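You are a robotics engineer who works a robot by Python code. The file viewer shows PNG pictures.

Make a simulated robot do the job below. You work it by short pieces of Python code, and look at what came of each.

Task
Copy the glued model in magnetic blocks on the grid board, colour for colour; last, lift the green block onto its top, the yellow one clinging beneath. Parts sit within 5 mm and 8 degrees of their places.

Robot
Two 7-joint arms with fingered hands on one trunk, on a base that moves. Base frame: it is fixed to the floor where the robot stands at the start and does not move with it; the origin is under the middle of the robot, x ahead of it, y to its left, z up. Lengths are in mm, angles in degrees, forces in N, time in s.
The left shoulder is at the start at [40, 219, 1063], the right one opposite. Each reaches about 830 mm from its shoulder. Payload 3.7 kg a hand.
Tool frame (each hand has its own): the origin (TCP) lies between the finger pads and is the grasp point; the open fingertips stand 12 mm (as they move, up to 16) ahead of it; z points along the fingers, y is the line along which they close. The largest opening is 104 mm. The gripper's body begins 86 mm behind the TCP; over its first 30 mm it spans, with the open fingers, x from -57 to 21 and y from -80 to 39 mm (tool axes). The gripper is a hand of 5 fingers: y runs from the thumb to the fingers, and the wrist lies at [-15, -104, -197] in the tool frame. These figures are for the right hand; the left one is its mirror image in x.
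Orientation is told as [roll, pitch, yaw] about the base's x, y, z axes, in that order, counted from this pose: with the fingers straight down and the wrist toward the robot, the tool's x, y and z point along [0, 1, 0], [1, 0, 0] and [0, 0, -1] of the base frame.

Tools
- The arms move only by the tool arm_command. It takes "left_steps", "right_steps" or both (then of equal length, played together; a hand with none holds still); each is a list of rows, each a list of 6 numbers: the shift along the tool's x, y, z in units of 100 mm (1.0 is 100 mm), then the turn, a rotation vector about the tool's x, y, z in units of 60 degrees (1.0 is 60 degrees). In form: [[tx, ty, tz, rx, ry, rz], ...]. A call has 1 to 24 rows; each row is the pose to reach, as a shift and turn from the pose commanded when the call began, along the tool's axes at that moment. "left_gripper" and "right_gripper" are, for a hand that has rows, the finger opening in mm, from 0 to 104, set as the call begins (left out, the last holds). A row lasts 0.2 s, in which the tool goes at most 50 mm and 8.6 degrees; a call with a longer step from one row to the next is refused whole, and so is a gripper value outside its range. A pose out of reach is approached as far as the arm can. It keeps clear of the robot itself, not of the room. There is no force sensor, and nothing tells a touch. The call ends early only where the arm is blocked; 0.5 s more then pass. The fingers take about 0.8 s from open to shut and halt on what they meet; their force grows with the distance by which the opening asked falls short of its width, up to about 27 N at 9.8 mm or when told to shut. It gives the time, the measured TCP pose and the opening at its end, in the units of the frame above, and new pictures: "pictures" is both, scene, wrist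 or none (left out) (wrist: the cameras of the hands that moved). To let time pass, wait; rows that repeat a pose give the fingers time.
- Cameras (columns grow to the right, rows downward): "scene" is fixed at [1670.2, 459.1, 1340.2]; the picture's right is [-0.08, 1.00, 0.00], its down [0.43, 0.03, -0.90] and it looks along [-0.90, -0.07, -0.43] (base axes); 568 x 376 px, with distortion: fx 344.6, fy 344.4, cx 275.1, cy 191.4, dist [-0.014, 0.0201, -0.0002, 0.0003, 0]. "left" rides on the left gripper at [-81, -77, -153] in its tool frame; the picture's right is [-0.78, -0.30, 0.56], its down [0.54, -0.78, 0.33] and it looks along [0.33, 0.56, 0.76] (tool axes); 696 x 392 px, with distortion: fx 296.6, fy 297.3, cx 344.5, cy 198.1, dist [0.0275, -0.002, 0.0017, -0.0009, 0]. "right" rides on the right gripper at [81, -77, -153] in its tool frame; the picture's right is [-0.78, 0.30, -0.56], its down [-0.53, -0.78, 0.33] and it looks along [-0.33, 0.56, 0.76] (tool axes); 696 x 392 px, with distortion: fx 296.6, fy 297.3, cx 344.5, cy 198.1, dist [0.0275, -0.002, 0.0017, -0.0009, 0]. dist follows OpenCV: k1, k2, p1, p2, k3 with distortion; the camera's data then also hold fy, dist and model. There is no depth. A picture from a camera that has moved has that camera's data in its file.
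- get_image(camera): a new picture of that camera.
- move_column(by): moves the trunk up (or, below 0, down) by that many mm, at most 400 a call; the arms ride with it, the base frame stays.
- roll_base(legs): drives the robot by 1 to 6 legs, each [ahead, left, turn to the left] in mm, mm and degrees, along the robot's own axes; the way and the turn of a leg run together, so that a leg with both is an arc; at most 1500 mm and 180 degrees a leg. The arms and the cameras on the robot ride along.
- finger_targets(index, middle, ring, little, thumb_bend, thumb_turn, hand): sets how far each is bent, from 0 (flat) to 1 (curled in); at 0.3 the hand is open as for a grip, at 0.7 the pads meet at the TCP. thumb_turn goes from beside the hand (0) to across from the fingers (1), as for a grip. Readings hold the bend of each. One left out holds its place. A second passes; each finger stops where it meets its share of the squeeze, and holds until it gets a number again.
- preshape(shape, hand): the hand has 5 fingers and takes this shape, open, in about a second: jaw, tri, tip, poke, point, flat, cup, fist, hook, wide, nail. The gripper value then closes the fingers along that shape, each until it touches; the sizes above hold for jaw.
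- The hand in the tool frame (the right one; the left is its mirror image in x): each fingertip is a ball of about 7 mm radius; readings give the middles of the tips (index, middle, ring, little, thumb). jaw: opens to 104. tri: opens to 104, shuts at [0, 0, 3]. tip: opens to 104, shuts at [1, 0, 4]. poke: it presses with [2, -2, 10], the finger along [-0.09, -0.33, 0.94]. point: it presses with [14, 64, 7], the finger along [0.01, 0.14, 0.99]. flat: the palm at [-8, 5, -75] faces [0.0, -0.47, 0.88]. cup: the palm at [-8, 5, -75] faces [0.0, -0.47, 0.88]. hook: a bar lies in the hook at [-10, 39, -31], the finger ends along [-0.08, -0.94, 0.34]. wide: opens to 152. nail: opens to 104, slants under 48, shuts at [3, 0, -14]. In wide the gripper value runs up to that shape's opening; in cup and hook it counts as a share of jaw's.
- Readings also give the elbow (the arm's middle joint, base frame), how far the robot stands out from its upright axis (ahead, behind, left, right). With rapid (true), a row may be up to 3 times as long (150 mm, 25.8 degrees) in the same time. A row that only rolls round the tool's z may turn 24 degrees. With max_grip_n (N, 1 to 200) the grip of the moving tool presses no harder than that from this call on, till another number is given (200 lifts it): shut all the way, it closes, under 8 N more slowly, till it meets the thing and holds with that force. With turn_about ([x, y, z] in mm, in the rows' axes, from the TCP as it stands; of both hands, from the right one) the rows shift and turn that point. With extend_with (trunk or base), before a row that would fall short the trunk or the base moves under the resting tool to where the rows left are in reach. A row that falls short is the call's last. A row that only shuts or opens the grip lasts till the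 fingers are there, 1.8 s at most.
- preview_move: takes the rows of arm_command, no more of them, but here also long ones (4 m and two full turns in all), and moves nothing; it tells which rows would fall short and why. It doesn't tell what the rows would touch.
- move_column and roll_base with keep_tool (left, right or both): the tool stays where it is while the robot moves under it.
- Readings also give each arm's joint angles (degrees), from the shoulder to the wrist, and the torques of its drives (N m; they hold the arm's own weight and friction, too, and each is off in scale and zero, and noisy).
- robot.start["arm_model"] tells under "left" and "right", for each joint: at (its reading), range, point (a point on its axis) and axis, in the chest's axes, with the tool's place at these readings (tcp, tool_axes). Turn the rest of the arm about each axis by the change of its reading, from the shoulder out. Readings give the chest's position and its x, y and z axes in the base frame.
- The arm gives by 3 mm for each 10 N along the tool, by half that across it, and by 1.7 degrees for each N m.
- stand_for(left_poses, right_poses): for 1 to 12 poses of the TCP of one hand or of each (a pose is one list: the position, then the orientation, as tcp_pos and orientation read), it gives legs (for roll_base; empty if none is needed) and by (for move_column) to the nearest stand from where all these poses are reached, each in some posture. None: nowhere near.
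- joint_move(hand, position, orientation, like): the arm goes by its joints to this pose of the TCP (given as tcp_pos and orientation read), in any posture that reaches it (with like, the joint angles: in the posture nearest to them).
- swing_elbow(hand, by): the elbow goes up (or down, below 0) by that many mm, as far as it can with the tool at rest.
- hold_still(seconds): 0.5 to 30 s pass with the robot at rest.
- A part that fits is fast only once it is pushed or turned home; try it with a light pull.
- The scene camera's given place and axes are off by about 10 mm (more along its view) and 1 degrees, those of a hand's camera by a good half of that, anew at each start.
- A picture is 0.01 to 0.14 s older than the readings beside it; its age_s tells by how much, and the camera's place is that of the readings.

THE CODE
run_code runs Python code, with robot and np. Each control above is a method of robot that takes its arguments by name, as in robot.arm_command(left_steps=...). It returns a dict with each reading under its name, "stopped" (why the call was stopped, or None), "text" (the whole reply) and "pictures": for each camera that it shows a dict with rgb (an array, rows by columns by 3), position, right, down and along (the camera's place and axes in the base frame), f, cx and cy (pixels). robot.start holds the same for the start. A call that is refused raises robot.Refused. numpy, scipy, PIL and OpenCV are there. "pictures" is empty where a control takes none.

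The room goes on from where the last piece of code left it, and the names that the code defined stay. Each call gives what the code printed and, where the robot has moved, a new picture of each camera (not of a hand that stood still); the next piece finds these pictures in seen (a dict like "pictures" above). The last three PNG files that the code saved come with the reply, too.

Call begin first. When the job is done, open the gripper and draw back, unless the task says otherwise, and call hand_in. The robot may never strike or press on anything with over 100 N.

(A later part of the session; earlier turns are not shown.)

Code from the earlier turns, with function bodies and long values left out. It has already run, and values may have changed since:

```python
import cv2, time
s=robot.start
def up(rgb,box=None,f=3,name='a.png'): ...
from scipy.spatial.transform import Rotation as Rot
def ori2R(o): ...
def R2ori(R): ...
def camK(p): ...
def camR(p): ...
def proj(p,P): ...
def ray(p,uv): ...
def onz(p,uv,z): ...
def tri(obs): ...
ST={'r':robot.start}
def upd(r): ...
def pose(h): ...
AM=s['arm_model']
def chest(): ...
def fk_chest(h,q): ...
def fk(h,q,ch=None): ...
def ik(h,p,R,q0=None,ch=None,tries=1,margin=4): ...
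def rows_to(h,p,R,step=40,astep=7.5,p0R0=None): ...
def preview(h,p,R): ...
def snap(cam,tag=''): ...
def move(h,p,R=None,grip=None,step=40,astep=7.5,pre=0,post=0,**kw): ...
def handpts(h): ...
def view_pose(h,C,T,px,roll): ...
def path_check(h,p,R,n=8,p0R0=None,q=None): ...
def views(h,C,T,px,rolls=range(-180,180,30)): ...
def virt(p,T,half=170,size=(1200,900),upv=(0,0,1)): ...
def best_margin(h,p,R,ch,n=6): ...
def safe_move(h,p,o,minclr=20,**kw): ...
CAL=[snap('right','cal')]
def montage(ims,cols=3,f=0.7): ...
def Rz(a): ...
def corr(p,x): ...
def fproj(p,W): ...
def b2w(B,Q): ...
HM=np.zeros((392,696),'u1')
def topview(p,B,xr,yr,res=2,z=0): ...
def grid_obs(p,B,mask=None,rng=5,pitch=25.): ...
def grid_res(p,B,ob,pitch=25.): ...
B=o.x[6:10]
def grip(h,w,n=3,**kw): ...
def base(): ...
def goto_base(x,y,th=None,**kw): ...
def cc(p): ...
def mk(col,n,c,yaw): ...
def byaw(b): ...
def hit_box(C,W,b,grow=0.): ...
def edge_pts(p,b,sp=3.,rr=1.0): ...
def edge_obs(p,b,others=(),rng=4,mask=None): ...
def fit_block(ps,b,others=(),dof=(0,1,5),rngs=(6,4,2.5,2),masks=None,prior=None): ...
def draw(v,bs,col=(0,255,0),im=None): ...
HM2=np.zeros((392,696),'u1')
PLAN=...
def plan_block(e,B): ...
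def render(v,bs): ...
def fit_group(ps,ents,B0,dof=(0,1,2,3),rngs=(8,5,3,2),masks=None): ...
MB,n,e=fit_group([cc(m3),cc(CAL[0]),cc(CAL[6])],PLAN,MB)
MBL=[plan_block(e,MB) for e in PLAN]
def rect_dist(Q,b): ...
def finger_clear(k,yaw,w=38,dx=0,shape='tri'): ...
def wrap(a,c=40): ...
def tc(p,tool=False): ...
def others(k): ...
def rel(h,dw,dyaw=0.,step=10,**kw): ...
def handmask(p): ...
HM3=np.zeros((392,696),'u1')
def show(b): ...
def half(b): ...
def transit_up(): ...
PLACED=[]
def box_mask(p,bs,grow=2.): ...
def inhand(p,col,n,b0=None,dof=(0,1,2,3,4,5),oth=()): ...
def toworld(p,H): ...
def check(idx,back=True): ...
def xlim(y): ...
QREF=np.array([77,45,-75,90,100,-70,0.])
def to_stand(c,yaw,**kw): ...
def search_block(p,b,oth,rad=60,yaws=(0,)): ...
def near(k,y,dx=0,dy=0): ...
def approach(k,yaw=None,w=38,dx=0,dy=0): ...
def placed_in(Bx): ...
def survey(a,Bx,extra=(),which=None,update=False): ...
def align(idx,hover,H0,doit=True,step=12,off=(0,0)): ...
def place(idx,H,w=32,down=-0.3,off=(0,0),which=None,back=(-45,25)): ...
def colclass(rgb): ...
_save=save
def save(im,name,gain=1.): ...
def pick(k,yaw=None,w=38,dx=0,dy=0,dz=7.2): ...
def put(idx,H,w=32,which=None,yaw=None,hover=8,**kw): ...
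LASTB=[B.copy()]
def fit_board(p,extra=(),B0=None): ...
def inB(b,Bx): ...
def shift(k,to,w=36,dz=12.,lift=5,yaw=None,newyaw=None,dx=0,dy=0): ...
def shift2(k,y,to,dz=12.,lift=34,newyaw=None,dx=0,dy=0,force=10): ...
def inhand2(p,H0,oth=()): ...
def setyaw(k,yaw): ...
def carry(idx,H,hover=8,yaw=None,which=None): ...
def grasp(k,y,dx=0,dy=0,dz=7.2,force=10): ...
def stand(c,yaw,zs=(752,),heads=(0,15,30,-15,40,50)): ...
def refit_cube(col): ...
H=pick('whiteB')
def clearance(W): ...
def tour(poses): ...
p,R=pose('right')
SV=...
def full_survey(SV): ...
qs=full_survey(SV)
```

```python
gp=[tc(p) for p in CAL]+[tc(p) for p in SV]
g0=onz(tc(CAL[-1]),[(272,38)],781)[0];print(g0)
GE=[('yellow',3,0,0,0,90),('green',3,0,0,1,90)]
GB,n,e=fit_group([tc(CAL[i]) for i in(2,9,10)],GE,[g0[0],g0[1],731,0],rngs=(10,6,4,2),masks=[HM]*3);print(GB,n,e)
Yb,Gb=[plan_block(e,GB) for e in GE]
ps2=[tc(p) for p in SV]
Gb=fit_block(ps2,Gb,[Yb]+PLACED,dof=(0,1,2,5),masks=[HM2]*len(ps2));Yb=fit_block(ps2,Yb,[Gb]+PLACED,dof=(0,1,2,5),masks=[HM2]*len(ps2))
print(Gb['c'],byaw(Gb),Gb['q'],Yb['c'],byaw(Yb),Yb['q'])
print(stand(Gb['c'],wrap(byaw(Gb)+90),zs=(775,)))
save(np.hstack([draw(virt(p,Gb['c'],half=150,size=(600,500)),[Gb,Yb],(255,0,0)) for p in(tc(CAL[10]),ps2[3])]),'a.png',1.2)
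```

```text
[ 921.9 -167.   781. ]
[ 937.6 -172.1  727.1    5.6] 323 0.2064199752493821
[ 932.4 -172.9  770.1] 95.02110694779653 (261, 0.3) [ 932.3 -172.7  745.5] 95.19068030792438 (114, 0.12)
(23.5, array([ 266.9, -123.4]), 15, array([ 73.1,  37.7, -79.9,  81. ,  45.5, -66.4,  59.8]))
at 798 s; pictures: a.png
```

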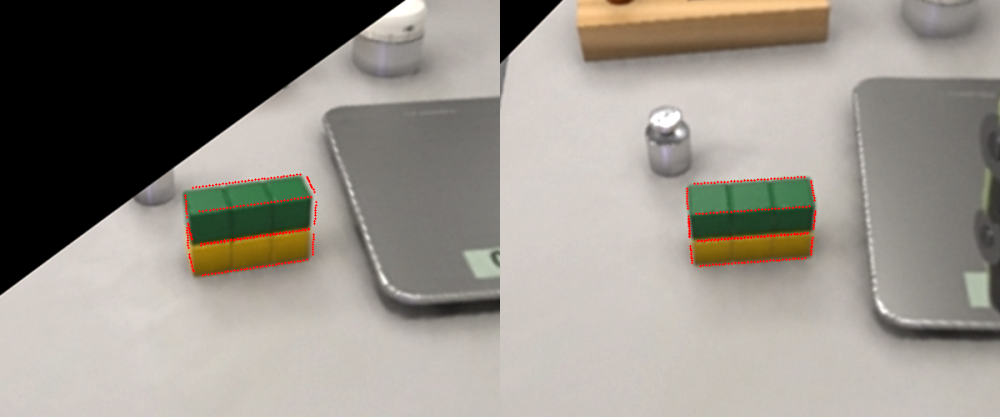

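```python
rg=np.array(AM['right']['range']);res=[]
tg=[(np.array([932,-173,776.]),5),(np.array([932,-173,960.]),5),(np.array([676,-157,903.]),6),(np.array([676,-157,975.]),6)]
for th in(-15,0,10,20):
  for bx in(225,250,275):
    for by in(-200,-120,-40,40):
        if bx>xlim(by): continue
        ch=(np.r_[np.array([bx,by])+Rz(th)[:2,:2]@[4,0],1062.],Rz(th));sc=[]
        q=QREF
        for p,yw in tg:
            e,q=ik('right',p,ori2R((0,0,yw)),q,ch); sc.append(min(np.minimum(q-rg[:,0],rg[:,1]-q).min()-10*e,q[3]-20))
        res.append((round(min(sc)),th,bx,by,np.round(sc)))
for x in sorted(res,key=lambda x:-x[0])[:8]: print(x)
```

```text
(21, -15, 275, -40, array([23., 22., 21., 23.]))
(20, 0, 225, -120, array([20., 20., 24., 20.]))
(19, 0, 225, -40, array([29., 28., 19., 21.]))
(17, 0, 225, 40, array([31., 30., 17., 21.]))
(15, 0, 250, -200, array([19., 19., 19., 15.]))
(14, 0, 250, -40, array([40., 40., 14., 17.]))
(12, 0, 250, -120, array([34., 33., 17., 12.]))
(12, 0, 250, 40, array([42., 41., 12., 15.]))
at 798 s; pictures: none, as the robot has not moved
```

```python
move('right',(740,-200,1000),ori2R((0,0,10)))
goto_base(232,-70,0)
R=ori2R((0,0,5))
print(preview('right',(932,-173,900),R)['text'][:60])
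assert safe_move('right',(880,-215,960),R,grip=40)
g1=snap('right')
assert safe_move('right',(940,-200,860),R)
g2=snap('right')
assert safe_move('right',(932,-173,810),R,step=20)
g3=snap('right')
ps3=[tc(p) for p in(g1,g2,g3)]
Gb=fit_block(ps3,Gb,[Yb]+PLACED,dof=(0,1,2,5),masks=[HM2]*3);Yb=fit_block(ps3,Yb,[Gb]+PLACED,dof=(0,1,2,5),masks=[HM2]*3)
print(Gb['c'],byaw(Gb),Gb['q'],Yb['c'],byaw(Yb),Yb['q'])
for p in ps3:
    F=fit_block([p],Gb,[Yb],dof=(0,1,2,5),masks=[HM2]);print(F['c'],F['q'])
print(ST['r']['right_joint angles'],ST['r']['right_elbow'])
save(draw(virt(ps3[2],Gb['c'],half=90,size=(700,500)),[Gb,Yb],(255,0,0)),'a.png',1.3)
```

```text
base [231.6 -69.2  -0.2] out [604.0, 367.0, 568.0, 481.0]
every row is in reach
right fingertips at the last pose, as 
[ 938.  -174.8  759.4] 95.27571924164539 (142, 0.11) [ 937.6 -174.8  731.2] 95.04153846840875 (79, 0.19)
[ 935.7 -173.5  764.2] (71, 0.08)
[ 937.5 -174.3  761.4] (64, 0.06)
[ 934.1 -173.   766.4] (47, 0.07)
[79.4, 14.3, -93.4, 48.1, 62.2, -47.7, 41.3] [579.9, -345.5, 1066.6]
at 807 s; pictures: scene, right, left, a.png
```

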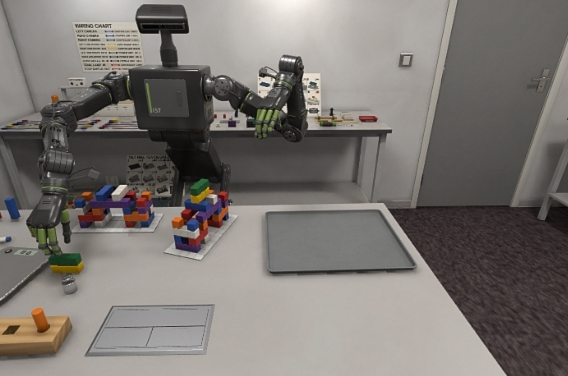

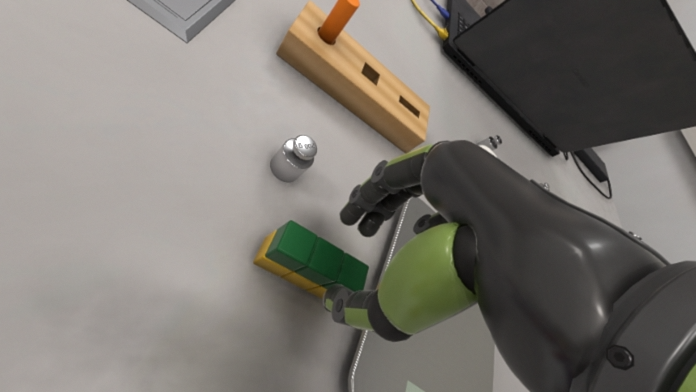

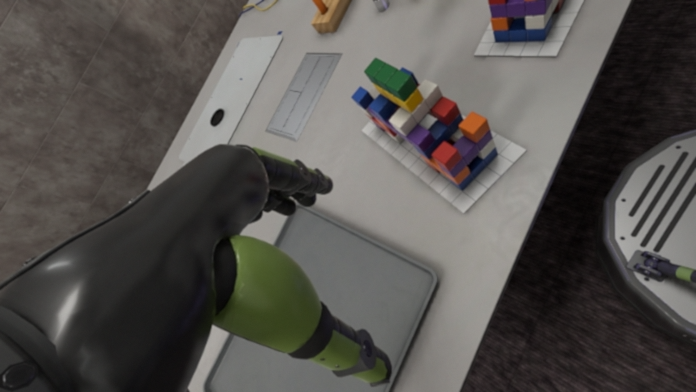

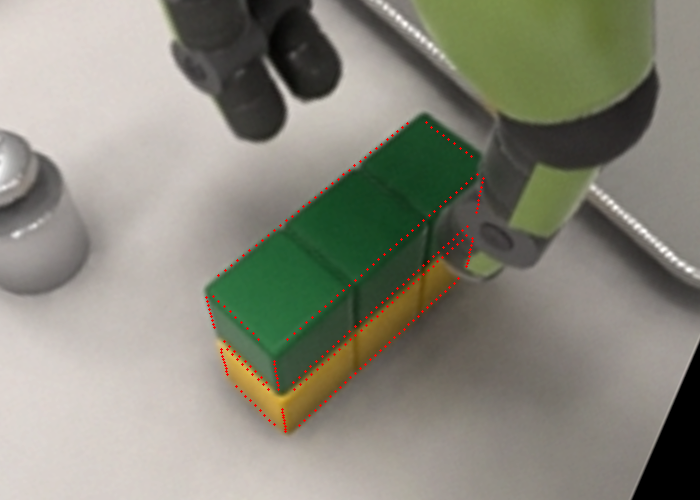

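```python
G0=mk('green',3,(932.5,-173,768.5),95.2);Y0=mk('yellow',3,(932.5,-173,743.7),95.2)
al=ps2+ps3
F=fit_block(al,G0,[Y0]+PLACED,dof=(0,1,2,5),masks=[HM2]*len(al),rngs=(4,3,2));print(F['c'],F['q'])
F=fit_block(al,Y0,[G0]+PLACED,dof=(0,1,2,5),masks=[HM2]*len(al),rngs=(4,3,2));print(F['c'],F['q'])
Gb=fit_block([ps3[2]],G0,[Y0],masks=[HM2]);Yb=fit_block([ps3[2]],Y0,[Gb],masks=[HM2]);print(Gb['c'],byaw(Gb),Gb['q'],Yb['c'],byaw(Yb),Yb['q'])
R=ori2R((0,0,byaw(Gb)-90))
move('right',Gb['c']+[0,0,30],R,step=10)
a=snap('right');G2=fit_block([tc(a)],Gb,[Yb],masks=[HM2]);print(G2['c'],G2['q'])
assert np.linalg.norm(G2['c']-Gb['c'])<3 and G2['q'][0]>25
Gb=G2
move('right',Gb['c']+[0,0,7.2],R,step=8)
a=snap('right');print(pose('right')[0])
save(draw(virt(tc(a),Gb['c'],half=80,size=(700,500)),[Gb,Yb],(255,0,0)),'a.png',1.3)
```

```text
[ 933.5 -172.7  768.9] (387, 0.34)
[ 933.1 -172.3  744.5] (179, 0.18)
[ 932.9 -171.8  768.5] 94.99594836325522 (36, 0.1) [ 933.1 -172.3  743.7] 95.37301633627594 (34, 0.08)
[ 934.9 -171.9  768.5] (34, 0.08)
[ 933.9 -172.3  776.1]
at 809 s; pictures: scene, right, a.png
```

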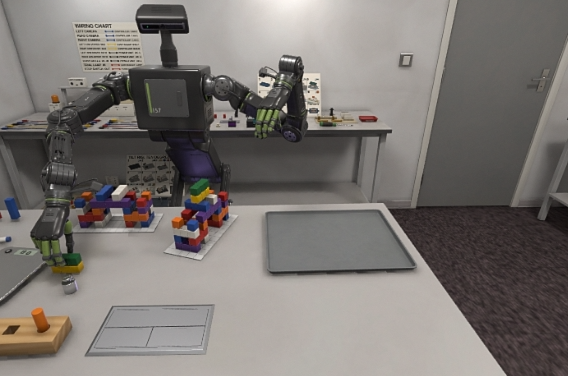

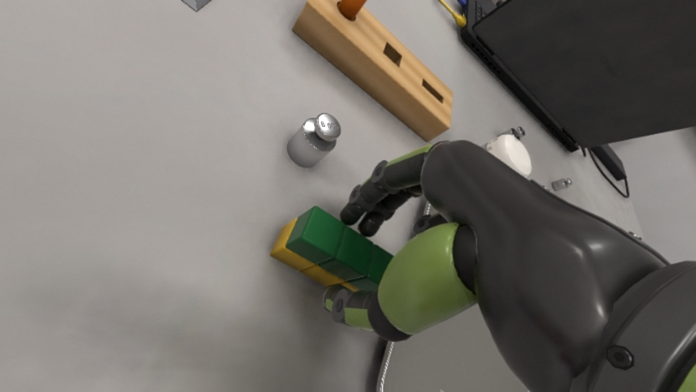

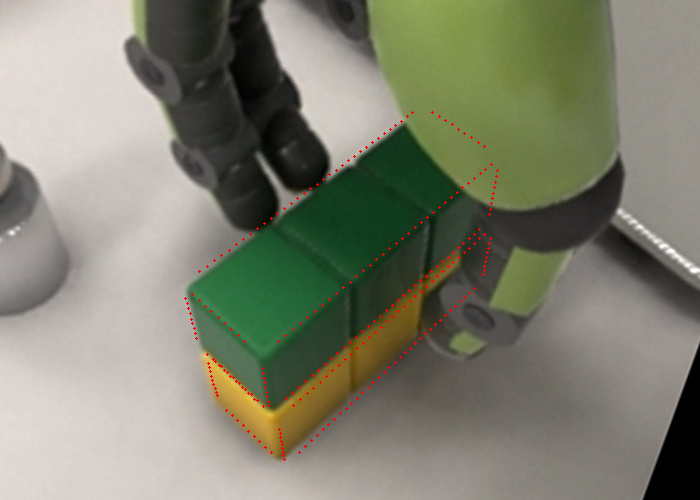

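```python
r=grip('right',0,n=1,max_grip_n=14);print(r['right_gripper_width'],r['right_fingertips'])
def smooth(h,p,R=None,n=12,**kw):
    p0,Ra=pose(h); R=Ra if R is None else R
    d=Ra.T@(np.array(p,float)-p0); rv=np.degrees(Rot.from_matrix(Ra.T@R).as_rotvec())
    ss=(1-np.cos(np.pi*np.arange(1,n+1)/n))/2
    return upd(robot.arm_command(**{h+'_steps':[list(map(float,np.r_[d*t/100,rv*t/60])) for t in ss]},**kw))
p,R=pose('right');r=smooth('right',p+[0,0,25],n=10);print(r['right_gripper_width'])
a=snap('right')
def pair_fit(a,H0=None):
    H0=H0 or dict(col='green',n=3,c=np.array([0,-1.5,7.5]),R=np.eye(3))
    Y0=dict(H0);Y0['col']='yellow';Y0['c']=H0['c']+H0['R']@[0,0,24.8]
    Hg=fit_block([tc(a,True)],H0,[Y0],dof=(0,1,2,3,4,5),masks=[HM3],prior=np.array([.1,1.,.7,.3,.3,.3]))
    Y0['c']=Hg['c']+Hg['R']@[0,0,24.8];Y0['R']=Hg['R']
    Hy=fit_block([tc(a,True)],Y0,[Hg],dof=(0,1,5),masks=[HM3],prior=np.ones(6)*.3)
    print(' green',show(Hg));print(' yellow',show(Hy));return Hg,Hy
Hg,Hy=pair_fit(a)
sc=robot.get_image(camera='scene')['pictures']['scene']['rgb']
save(np.hstack([draw(virt(tc(a,True),Hg['c'],half=70,size=(500,450),upv=(0,0,-1)),[Hg,Hy],(255,0,0)),cv2.resize(sc[215:305,15:115],None,fx=5,fy=5,interpolation=cv2.INTER_CUBIC)]),'a.png',1.3)
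```

```text
20.7 [[9.1, 16.1, 3.3], [-9.8, 16.3, 4.2], [-24.9, -7.6, -58.0], [-35.6, -8.4, -64.1], [0.0, -19.3, 3.1]]
19.3
 green c [-0.2 -2.1  8.7] rot [ 1.  -1.  -0.7] q (45, 0.05)
 yellow c [-0.3 -2.9 33.5] rot [ 1.  -1.  -0.4] q (40, 0.07)
at 812 s; pictures: scene, right, a.png
```

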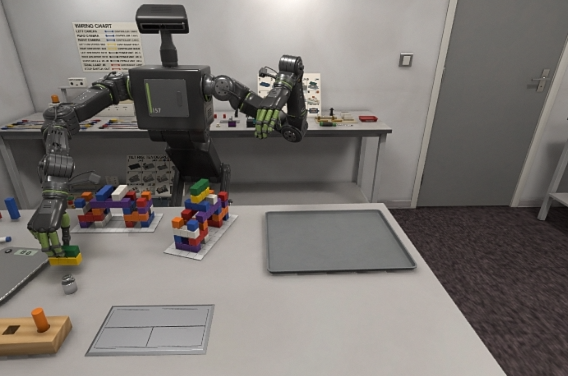

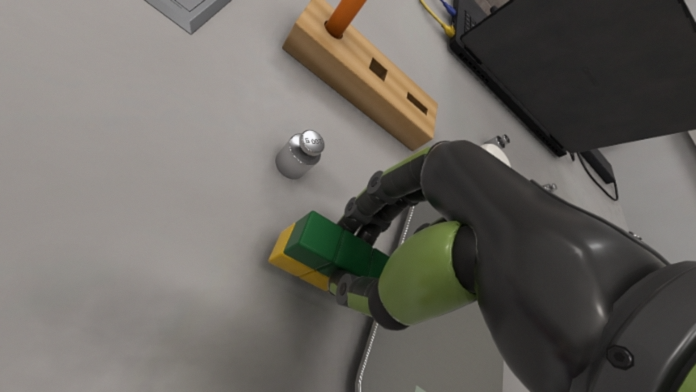

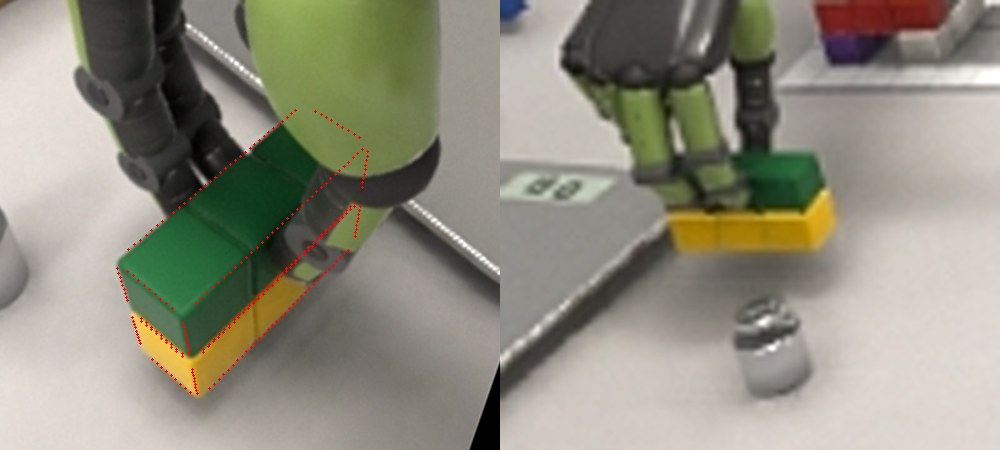

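```python
p,R=pose('right');R=ori2R((0,0,B[3]))
print(preview('right',(900,-170,950),R)['text'][:40])
smooth('right',(900,-170,950),R,n=24)
T=plan_block(PLAN[20],B);tp=T['c']+[0,0,40]-R@Hy['c'];print(tp,preview('right',tp,R)['text'][:40])
r=smooth('right',tp,R,n=24);print(r['right_gripper_width'],pose('right')[0],r['right_joint angles'])
def pair_align(hover,doit=True,n=6):
    a=snap('right');G=inhand2(a,Hg);Y=fit_block([tc(a,True)],Hy,[G],dof=(0,1,5),masks=[HM3],rngs=(4,2.5,2),prior=np.array([1.5,1.5,2.,.7,.7,1.2]))
    Wg,Wy=toworld(a,G),toworld(a,Y);Bx,nn,q=fit_board(a,[Wg,Wy]);T=plan_block(PLAN[20],Bx)
    cg,yg=inB(Wg,Bx);cy,yy=inB(Wy,Bx);print(' board',Bx-B,nn,'| green',cg-[0,0,162.3],round(yg,1),G['q'],'| yellow',cy-[0,0,137.3],round(yy,1),Y['q'])
    if doit:
        p,R=pose('right');Rn=ori2R((0,0,R2ori(R)[2]-(yg+yy)/2))
        smooth('right',T['c']+[0,0,hover-.25]-Rn@np.r_[(Y['c'][:2]*2+G['c'][:2])/3,Y['c'][2]],Rn,n=n)
    return a,Wg,Wy,Bx
a,Wg,Wy,Bx=pair_align(16,doit=False);survey(a,Bx,[Wg,Wy],[16,17,18,19]);assert abs(Bx-B)[:3].max()<4
pair_align(16,n=8);a,Wg,Wy,Bx=pair_align(16,doit=False)
v=virt(tc(a),Wy['c'],half=90,size=(700,500))
save(draw(v,[Wg,Wy],im=draw(v,placed_in(Bx)[16:],(255,0,0))),'a.png',1.2)
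```

```text
every row is in reach
right fingertips a
[ 679.1 -156.6  944.6] every row is in reach
right fingertips a
19.3 [ 678.2 -158.3  942.7] [96.2, 39.8, -92.8, 124.4, 57.9, -81.9, 81.8]
 board [-0.1  0.1  0.1  0.3] (4, 10, 386) | green [-0.5 -1.3 38. ] -0.7 (28, 0.07) | yellow [-0.9 -0.9 38.2] -0.4 (38, 0.14)
   #16 red5 err [-1.3 -1. ] yaw -1.5 q (87, 0.18)
   #17 purple5 err [ 0.3 -0.7] yaw -0.7 q (31, 0.06)
   #18 blue3 err [ 0.1 -0.2] yaw -2.8 q (35, 0.11)
   #19 white3 err [-1.5  0.1] yaw 0.6 q (79, 0.12)
 board [-0.   0.   0.   0.3] (4, 10, 384) | green [-0.5 -1.2 38. ] -0.4 (27, 0.07) | yellow [-0.9 -0.8 38.2] -0.5 (37, 0.07)
 board [-0.7 -0.6  0.6  0.3] (4, 10, 359) | green [ 0.7  0.2 15.9] 0.7 (34, 0.13) | yellow [ 0.4  0.5 16.1] 0.7 (35, 0.13)
at 825 s; pictures: scene, right, a.png
```

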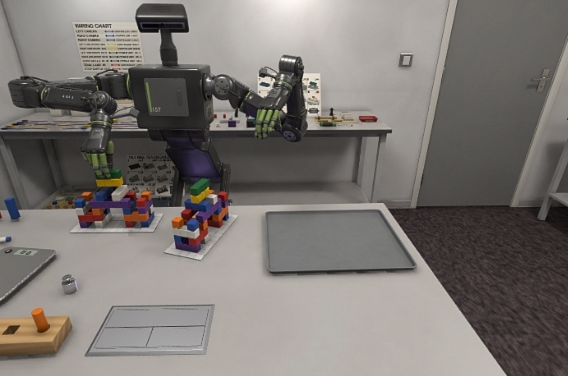

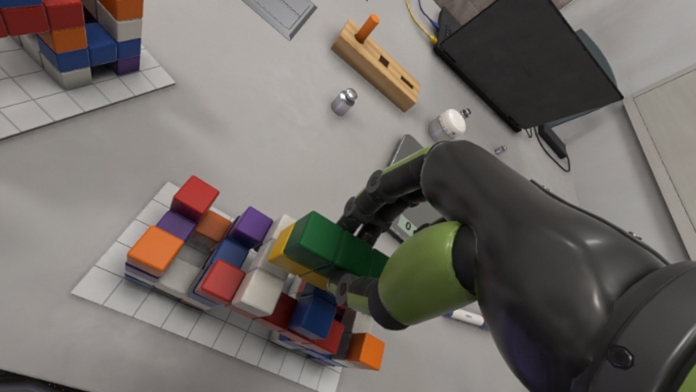

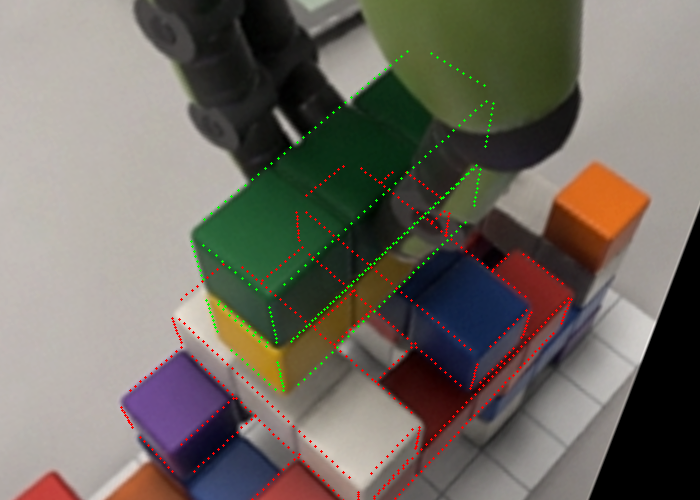

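```python
pair_align(-0.8,n=8);a,Wg,Wy,Bx=pair_align(0,doit=False)
cy,_=inB(Wy,Bx);assert np.linalg.norm(cy[:2])<3 and abs(cy[2]-137.3)<2.5
r=grip('right',40,n=1);print(r['right_gripper_width'])
a1=snap('right')
rel('right',(0,0,24),step=8); rel('right',(0,0,50),step=25)
for i in(20,21):
    T=plan_block(PLAN[i],B);T['c'][2]-=.25;PLACED.append(T)
p,R=pose('right');move('right',p+R@np.array([-55,25,0]),R)
a=snap('right');Bx,n,q=fit_board(a);survey(a,Bx,which=[16,17,18,19,20,21])
v=virt(tc(a),T['c']-[0,0,30],half=130,size=(800,600))
save(np.hstack([virt(tc(a1),T['c'],half=70,size=(500,600))['rgb'],draw(v,placed_in(Bx)[16:],(255,0,0))]),'a.png',1.2)
```

```text
board [-0.7 -0.6  0.6  0.3] (4, 10, 350) | green [ 0.7  0.2 15.8] 0.6 (33, 0.11) | yellow [ 0.4  0.6 16. ] 0.6 (34, 0.09)
 board [ 1.   1.3 -0.5  0.3] (4, 10, 346) | green [ 1.  -1.2 -0.8] 0.6 (35, 0.1) | yellow [ 0.6 -0.9 -0.5] 0.6 (37, 0.1)
39.2
  move err [-3.3  0.   1.3] 0.0 
   #16 red5 err [-0.7 -0.8] yaw -0.8 q (71, 0.27)
   #17 purple5 err [-0.3 -0.6] yaw -1.3 q (33, 0.07)
   #18 blue3 err [-0.2  0.1] yaw -1.7 q (44, 0.1)
   #19 white3 err [-1.6  0.3] yaw 0.9 q (40, 0.12)
   #20 yellow3 err [-0.2 -1.6] yaw 0.4 q (13, 0.0)
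   #21 green3 err [ 0.4 -0.3] yaw 0.4 q (48, 0.15)
at 831 s; pictures: scene, right, a.png
```

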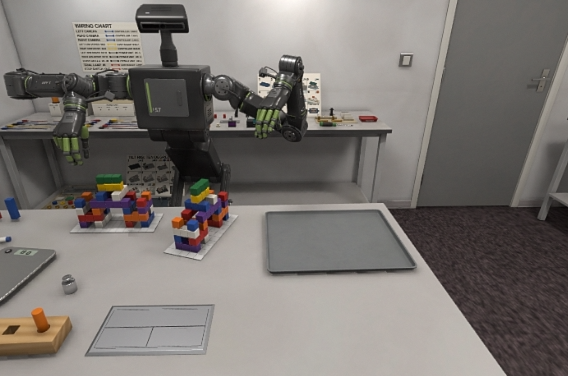

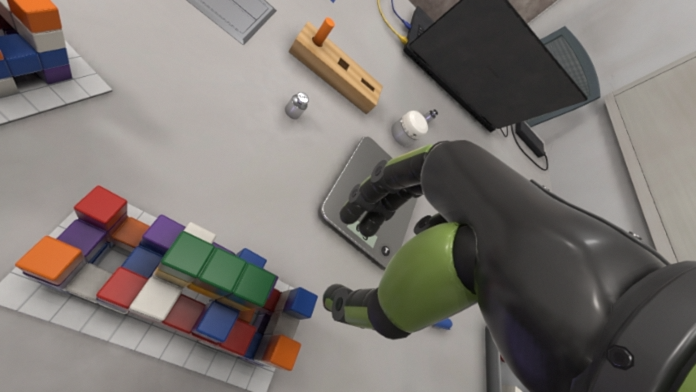

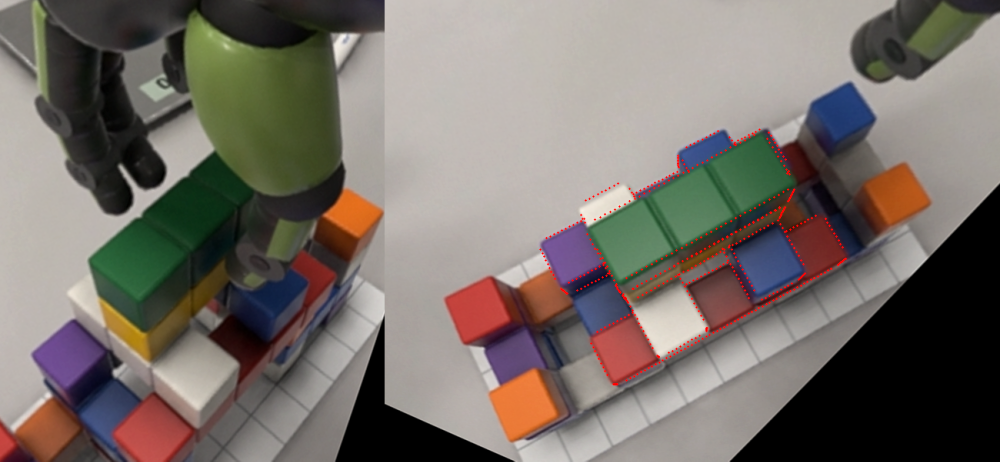

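```python
p,R=pose('right');move('right',(p[0],p[1],1010),R)
goto_base(30,-70,0)
SV2=tour([((520,-200,950),(0,0,20)),((530,-170,830),(0,-15,20)),((540,-90,820),(0,-15,-5)),((520,-100,950),(0,-10,-20)),((520,-330,950),(0,-10,40)),((560,-380,840),(10,-10,50))])
def final_survey(SV):
    qs=[]
    for a in SV:
        LASTB[0]=B.copy();Bx,n,q=fit_board(a); print('view',Bx-B,n,q)
        c=tc(a);d=dict(c);Rr=Rz(B[3]-Bx[3]);d['position']=B[:3]+Rr@(c['position']-Bx[:3])
        for k in('right','down','along'): d[k]=Rr@c[k]
        qs.append(d)
    return qs
q2=final_survey(SV2); al=q2
for i,b in enumerate(PLACED):
    al=q2+(qs if i<18 else [])
    F=fit_block(al,b,[x for x in PLACED if x is not b],dof=(0,1,2,5),masks=[HM2]*len(al),rngs=(4,3,2),prior=np.ones(6)*.2);c,yw=inB(F,B);e=PLAN[i]
    print(f'#{i} {e[0]}{e[1]} err {c-[e[2],e[3],12.3+25*e[4]]} yaw {yw:.1f} q {F["q"]}')
_save(montage([virt(q,B[:3]+[0,0,75],half=165,size=(500,400)) for q in q2[:5]]+[virt(cc(CAL[6]),MB[:3]+[0,0,75],half=165,size=(500,400))],3,1),'a.png',1.15)
```

```text
STOPPED: stopped in leg 1: the robot was blocked (the scanner: something stands in the base's way); the commanded pose is now the measured one
base [ 44.3 -68.3   0.4] out [541.0, 366.0, 567.0, 502.0]
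SKIP [ 530. -170.  830.] [ -0. -15.  20.] 0.0 23
SKIP [540. -90. 820.] [ -0. -15.  -5.] 0.0 14
view [ 0.1  0.1 -0.   0.2] (5, 13, 477) 0.05
view [0.2 2.  0.3 0.2] (6, 13, 635) 0.06
view [ 0.9  0.3 -0.   0.1] (3, 15, 709) 0.06
view [ 0.3  0.2 -0.9  0.2] (1, 13, 681) 0.06
#0 purple3 err [-0.5 -1.3 -0.7] yaw -0.9 q (138, 0.17)
#1 white3 err [0.5 0.2 2. ] yaw 0.3 q (96, 0.15)
#2 red3 err [-0.4 -0.5 -0.8] yaw 0.7 q (133, 0.16)
#3 blue3 err [ 0.1  0.8 -1.1] yaw 0.8 q (121, 0.2)
#4 white3 err [-0.1  0.  -0.6] yaw -1.5 q (287, 0.18)
#5 blue3 err [ 0.4 -0.5  0.3] yaw 0.2 q (246, 0.21)
#6 red3 err [ 0.4  0.2 -0.3] yaw 0.9 q (85, 0.15)
#7 orange3 err [ 1.1 -0.3 -0.3] yaw -0.2 q (54, 0.15)
#8 white3 err [ 0.2 -0.9  0. ] yaw -0.6 q (189, 0.21)
#9 orange3 err [ 1.   0.6 -0.5] yaw 3.7 q (152, 0.16)
#10 blue3 err [ 0.2  0.5 -0.7] yaw -0.2 q (94, 0.13)
#11 purple3 err [-0.9 -0.1 -0.3] yaw -0.2 q (175, 0.14)
#12 orange1 err [0.7 0.  0.2] yaw -0.5 q (200, 0.27)
#13 orange1 err [ 0.  -0.  -0.2] yaw -1.3 q (303, 0.17)
#14 red1 err [-1.1  0.1 -0.3] yaw -2.3 q (242, 0.18)
#15 blue1 err [-0.3 -0.5  0.5] yaw 1.1 q (195, 0.13)
#16 red5 err [-1.  -0.8  0. ] yaw -1.0 q (605, 0.34)
#17 purple5 err [-0.1 -0.4 -0.1] yaw -1.1 q (283, 0.15)
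#18 blue3 err [ 0.7  0.8 -0.2] yaw -1.7 q (156, 0.19)
#19 white3 err [-1.8  0.4  0.1] yaw 0.7 q (162, 0.21)
#20 yellow3 err [-0.5 -0.7 -1.1] yaw 0.7 q (113, 0.32)
#21 green3 err [ 0.1 -0.1  0. ] yaw 1.2 q (281, 0.14)
at 845 s; pictures: scene, right, left, a.png
```

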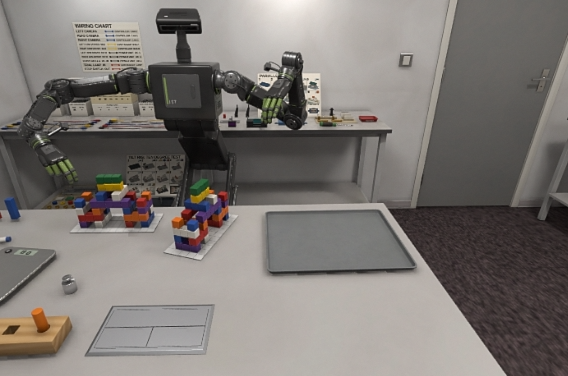

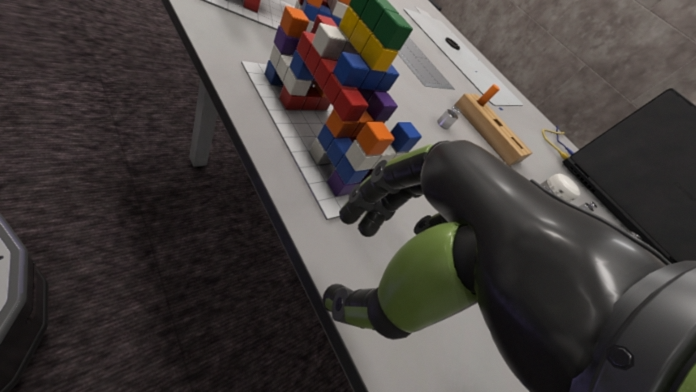

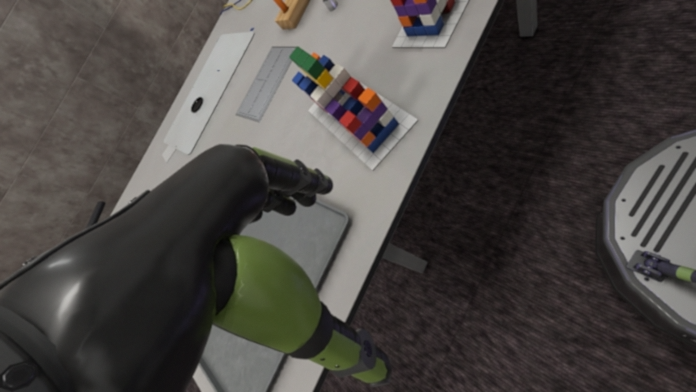

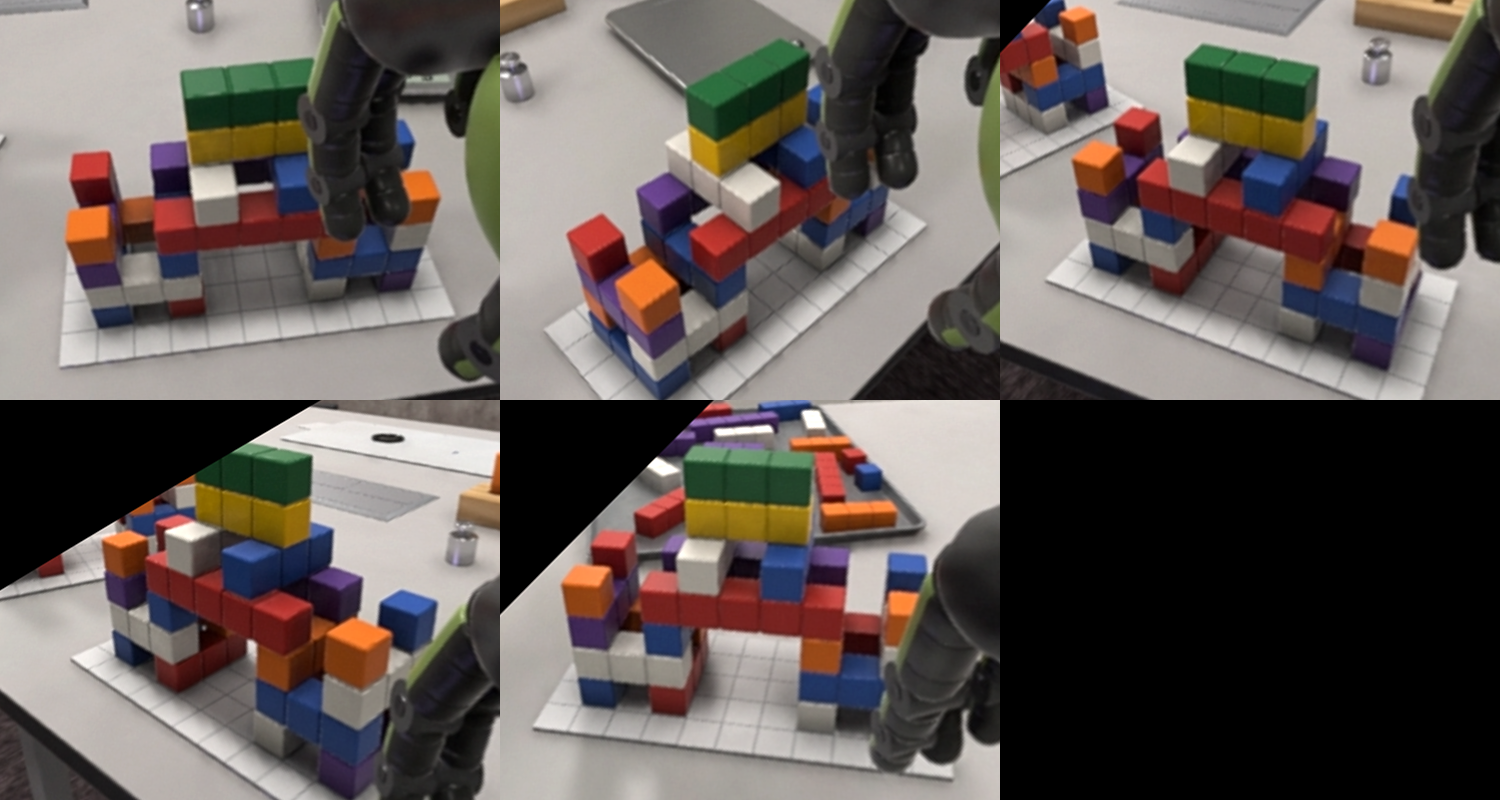

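```python
safe_move('right',(520,-380,960),(0,0,40),minclr=25)
safe_move('right',(470,-350,1010),(0,0,30),minclr=25)
upd(robot.preshape(shape='jaw',hand='right'));r=grip('right',104,n=1)
r=upd(robot.hold_still(seconds=5));print(r['right_tcp_pos'],r['left_tcp_pos'],r['right_gripper_width'],r['left_gripper_width'])
sc=robot.get_image(camera='scene')['pictures']['scene']['rgb'];s0=s['pictures']['scene']['rgb']
_save(np.vstack([cv2.resize(x[70:376,0:460],None,fx=2.2,fy=2.2,interpolation=cv2.INTER_CUBIC) for x in(s0,sc)]),'a.png')
```

```text
[471.3, -349.6, 1011.8] [352.9, 351.5, 1030.4] 103.9 103.6
at 853 s; pictures: scene, right, a.png
```

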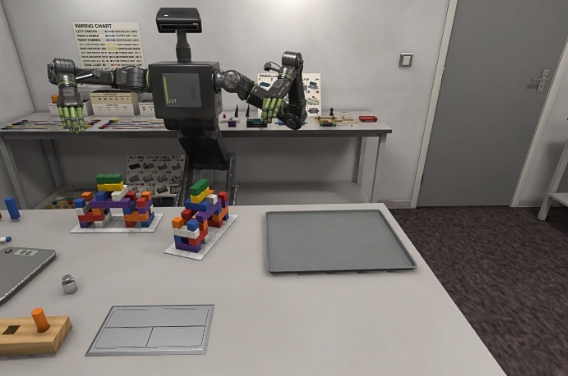

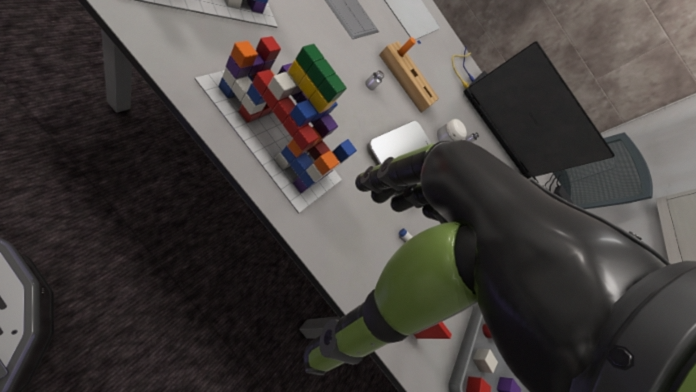

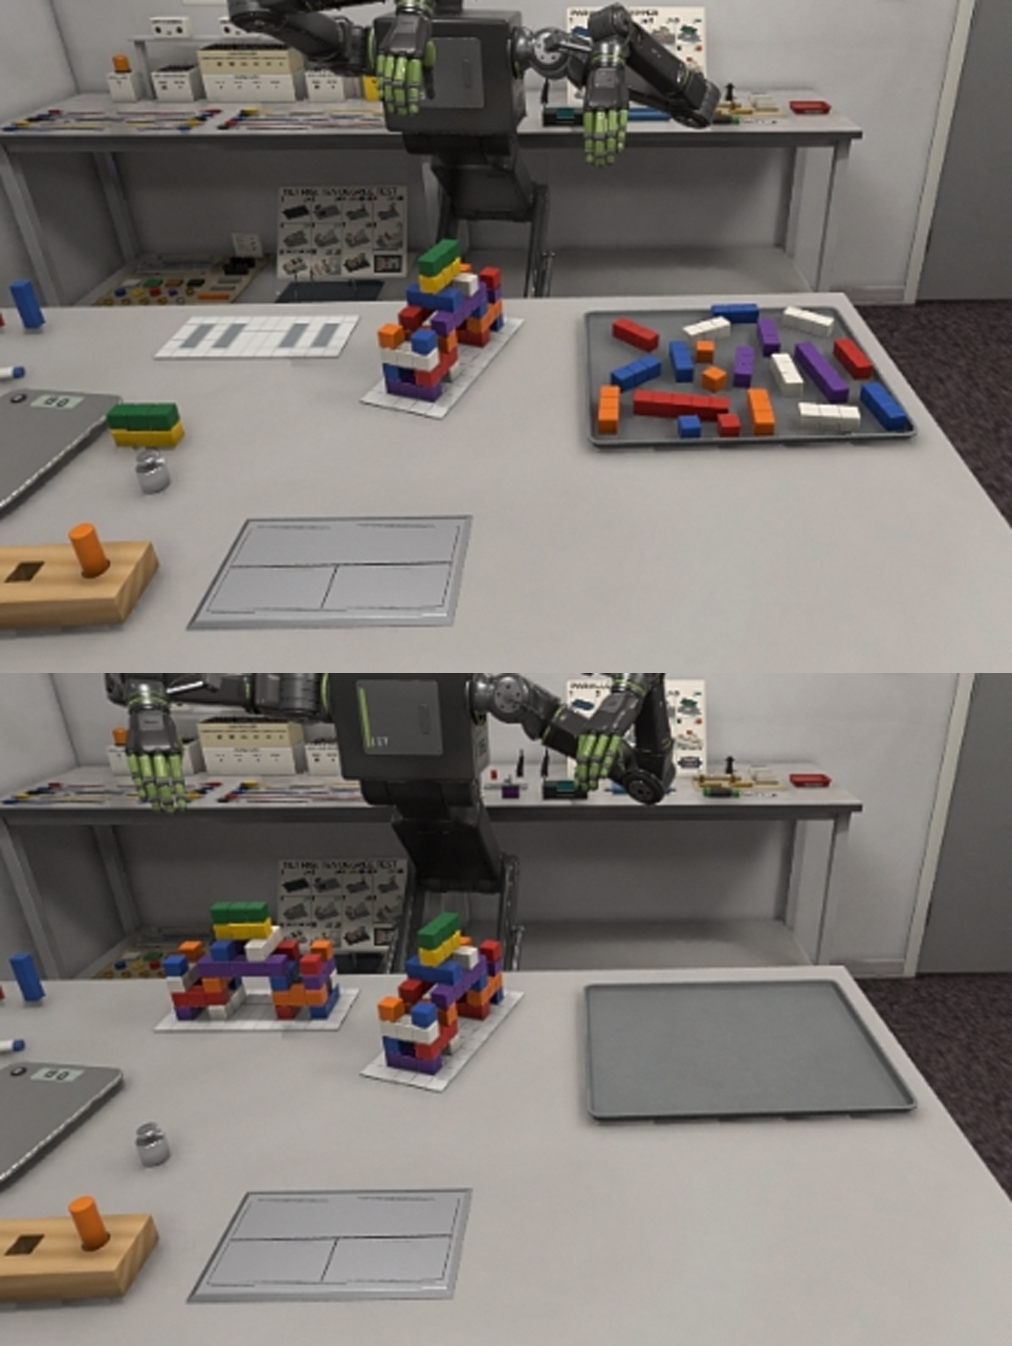

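Request:
hand_in()

```text
Handed in.
```

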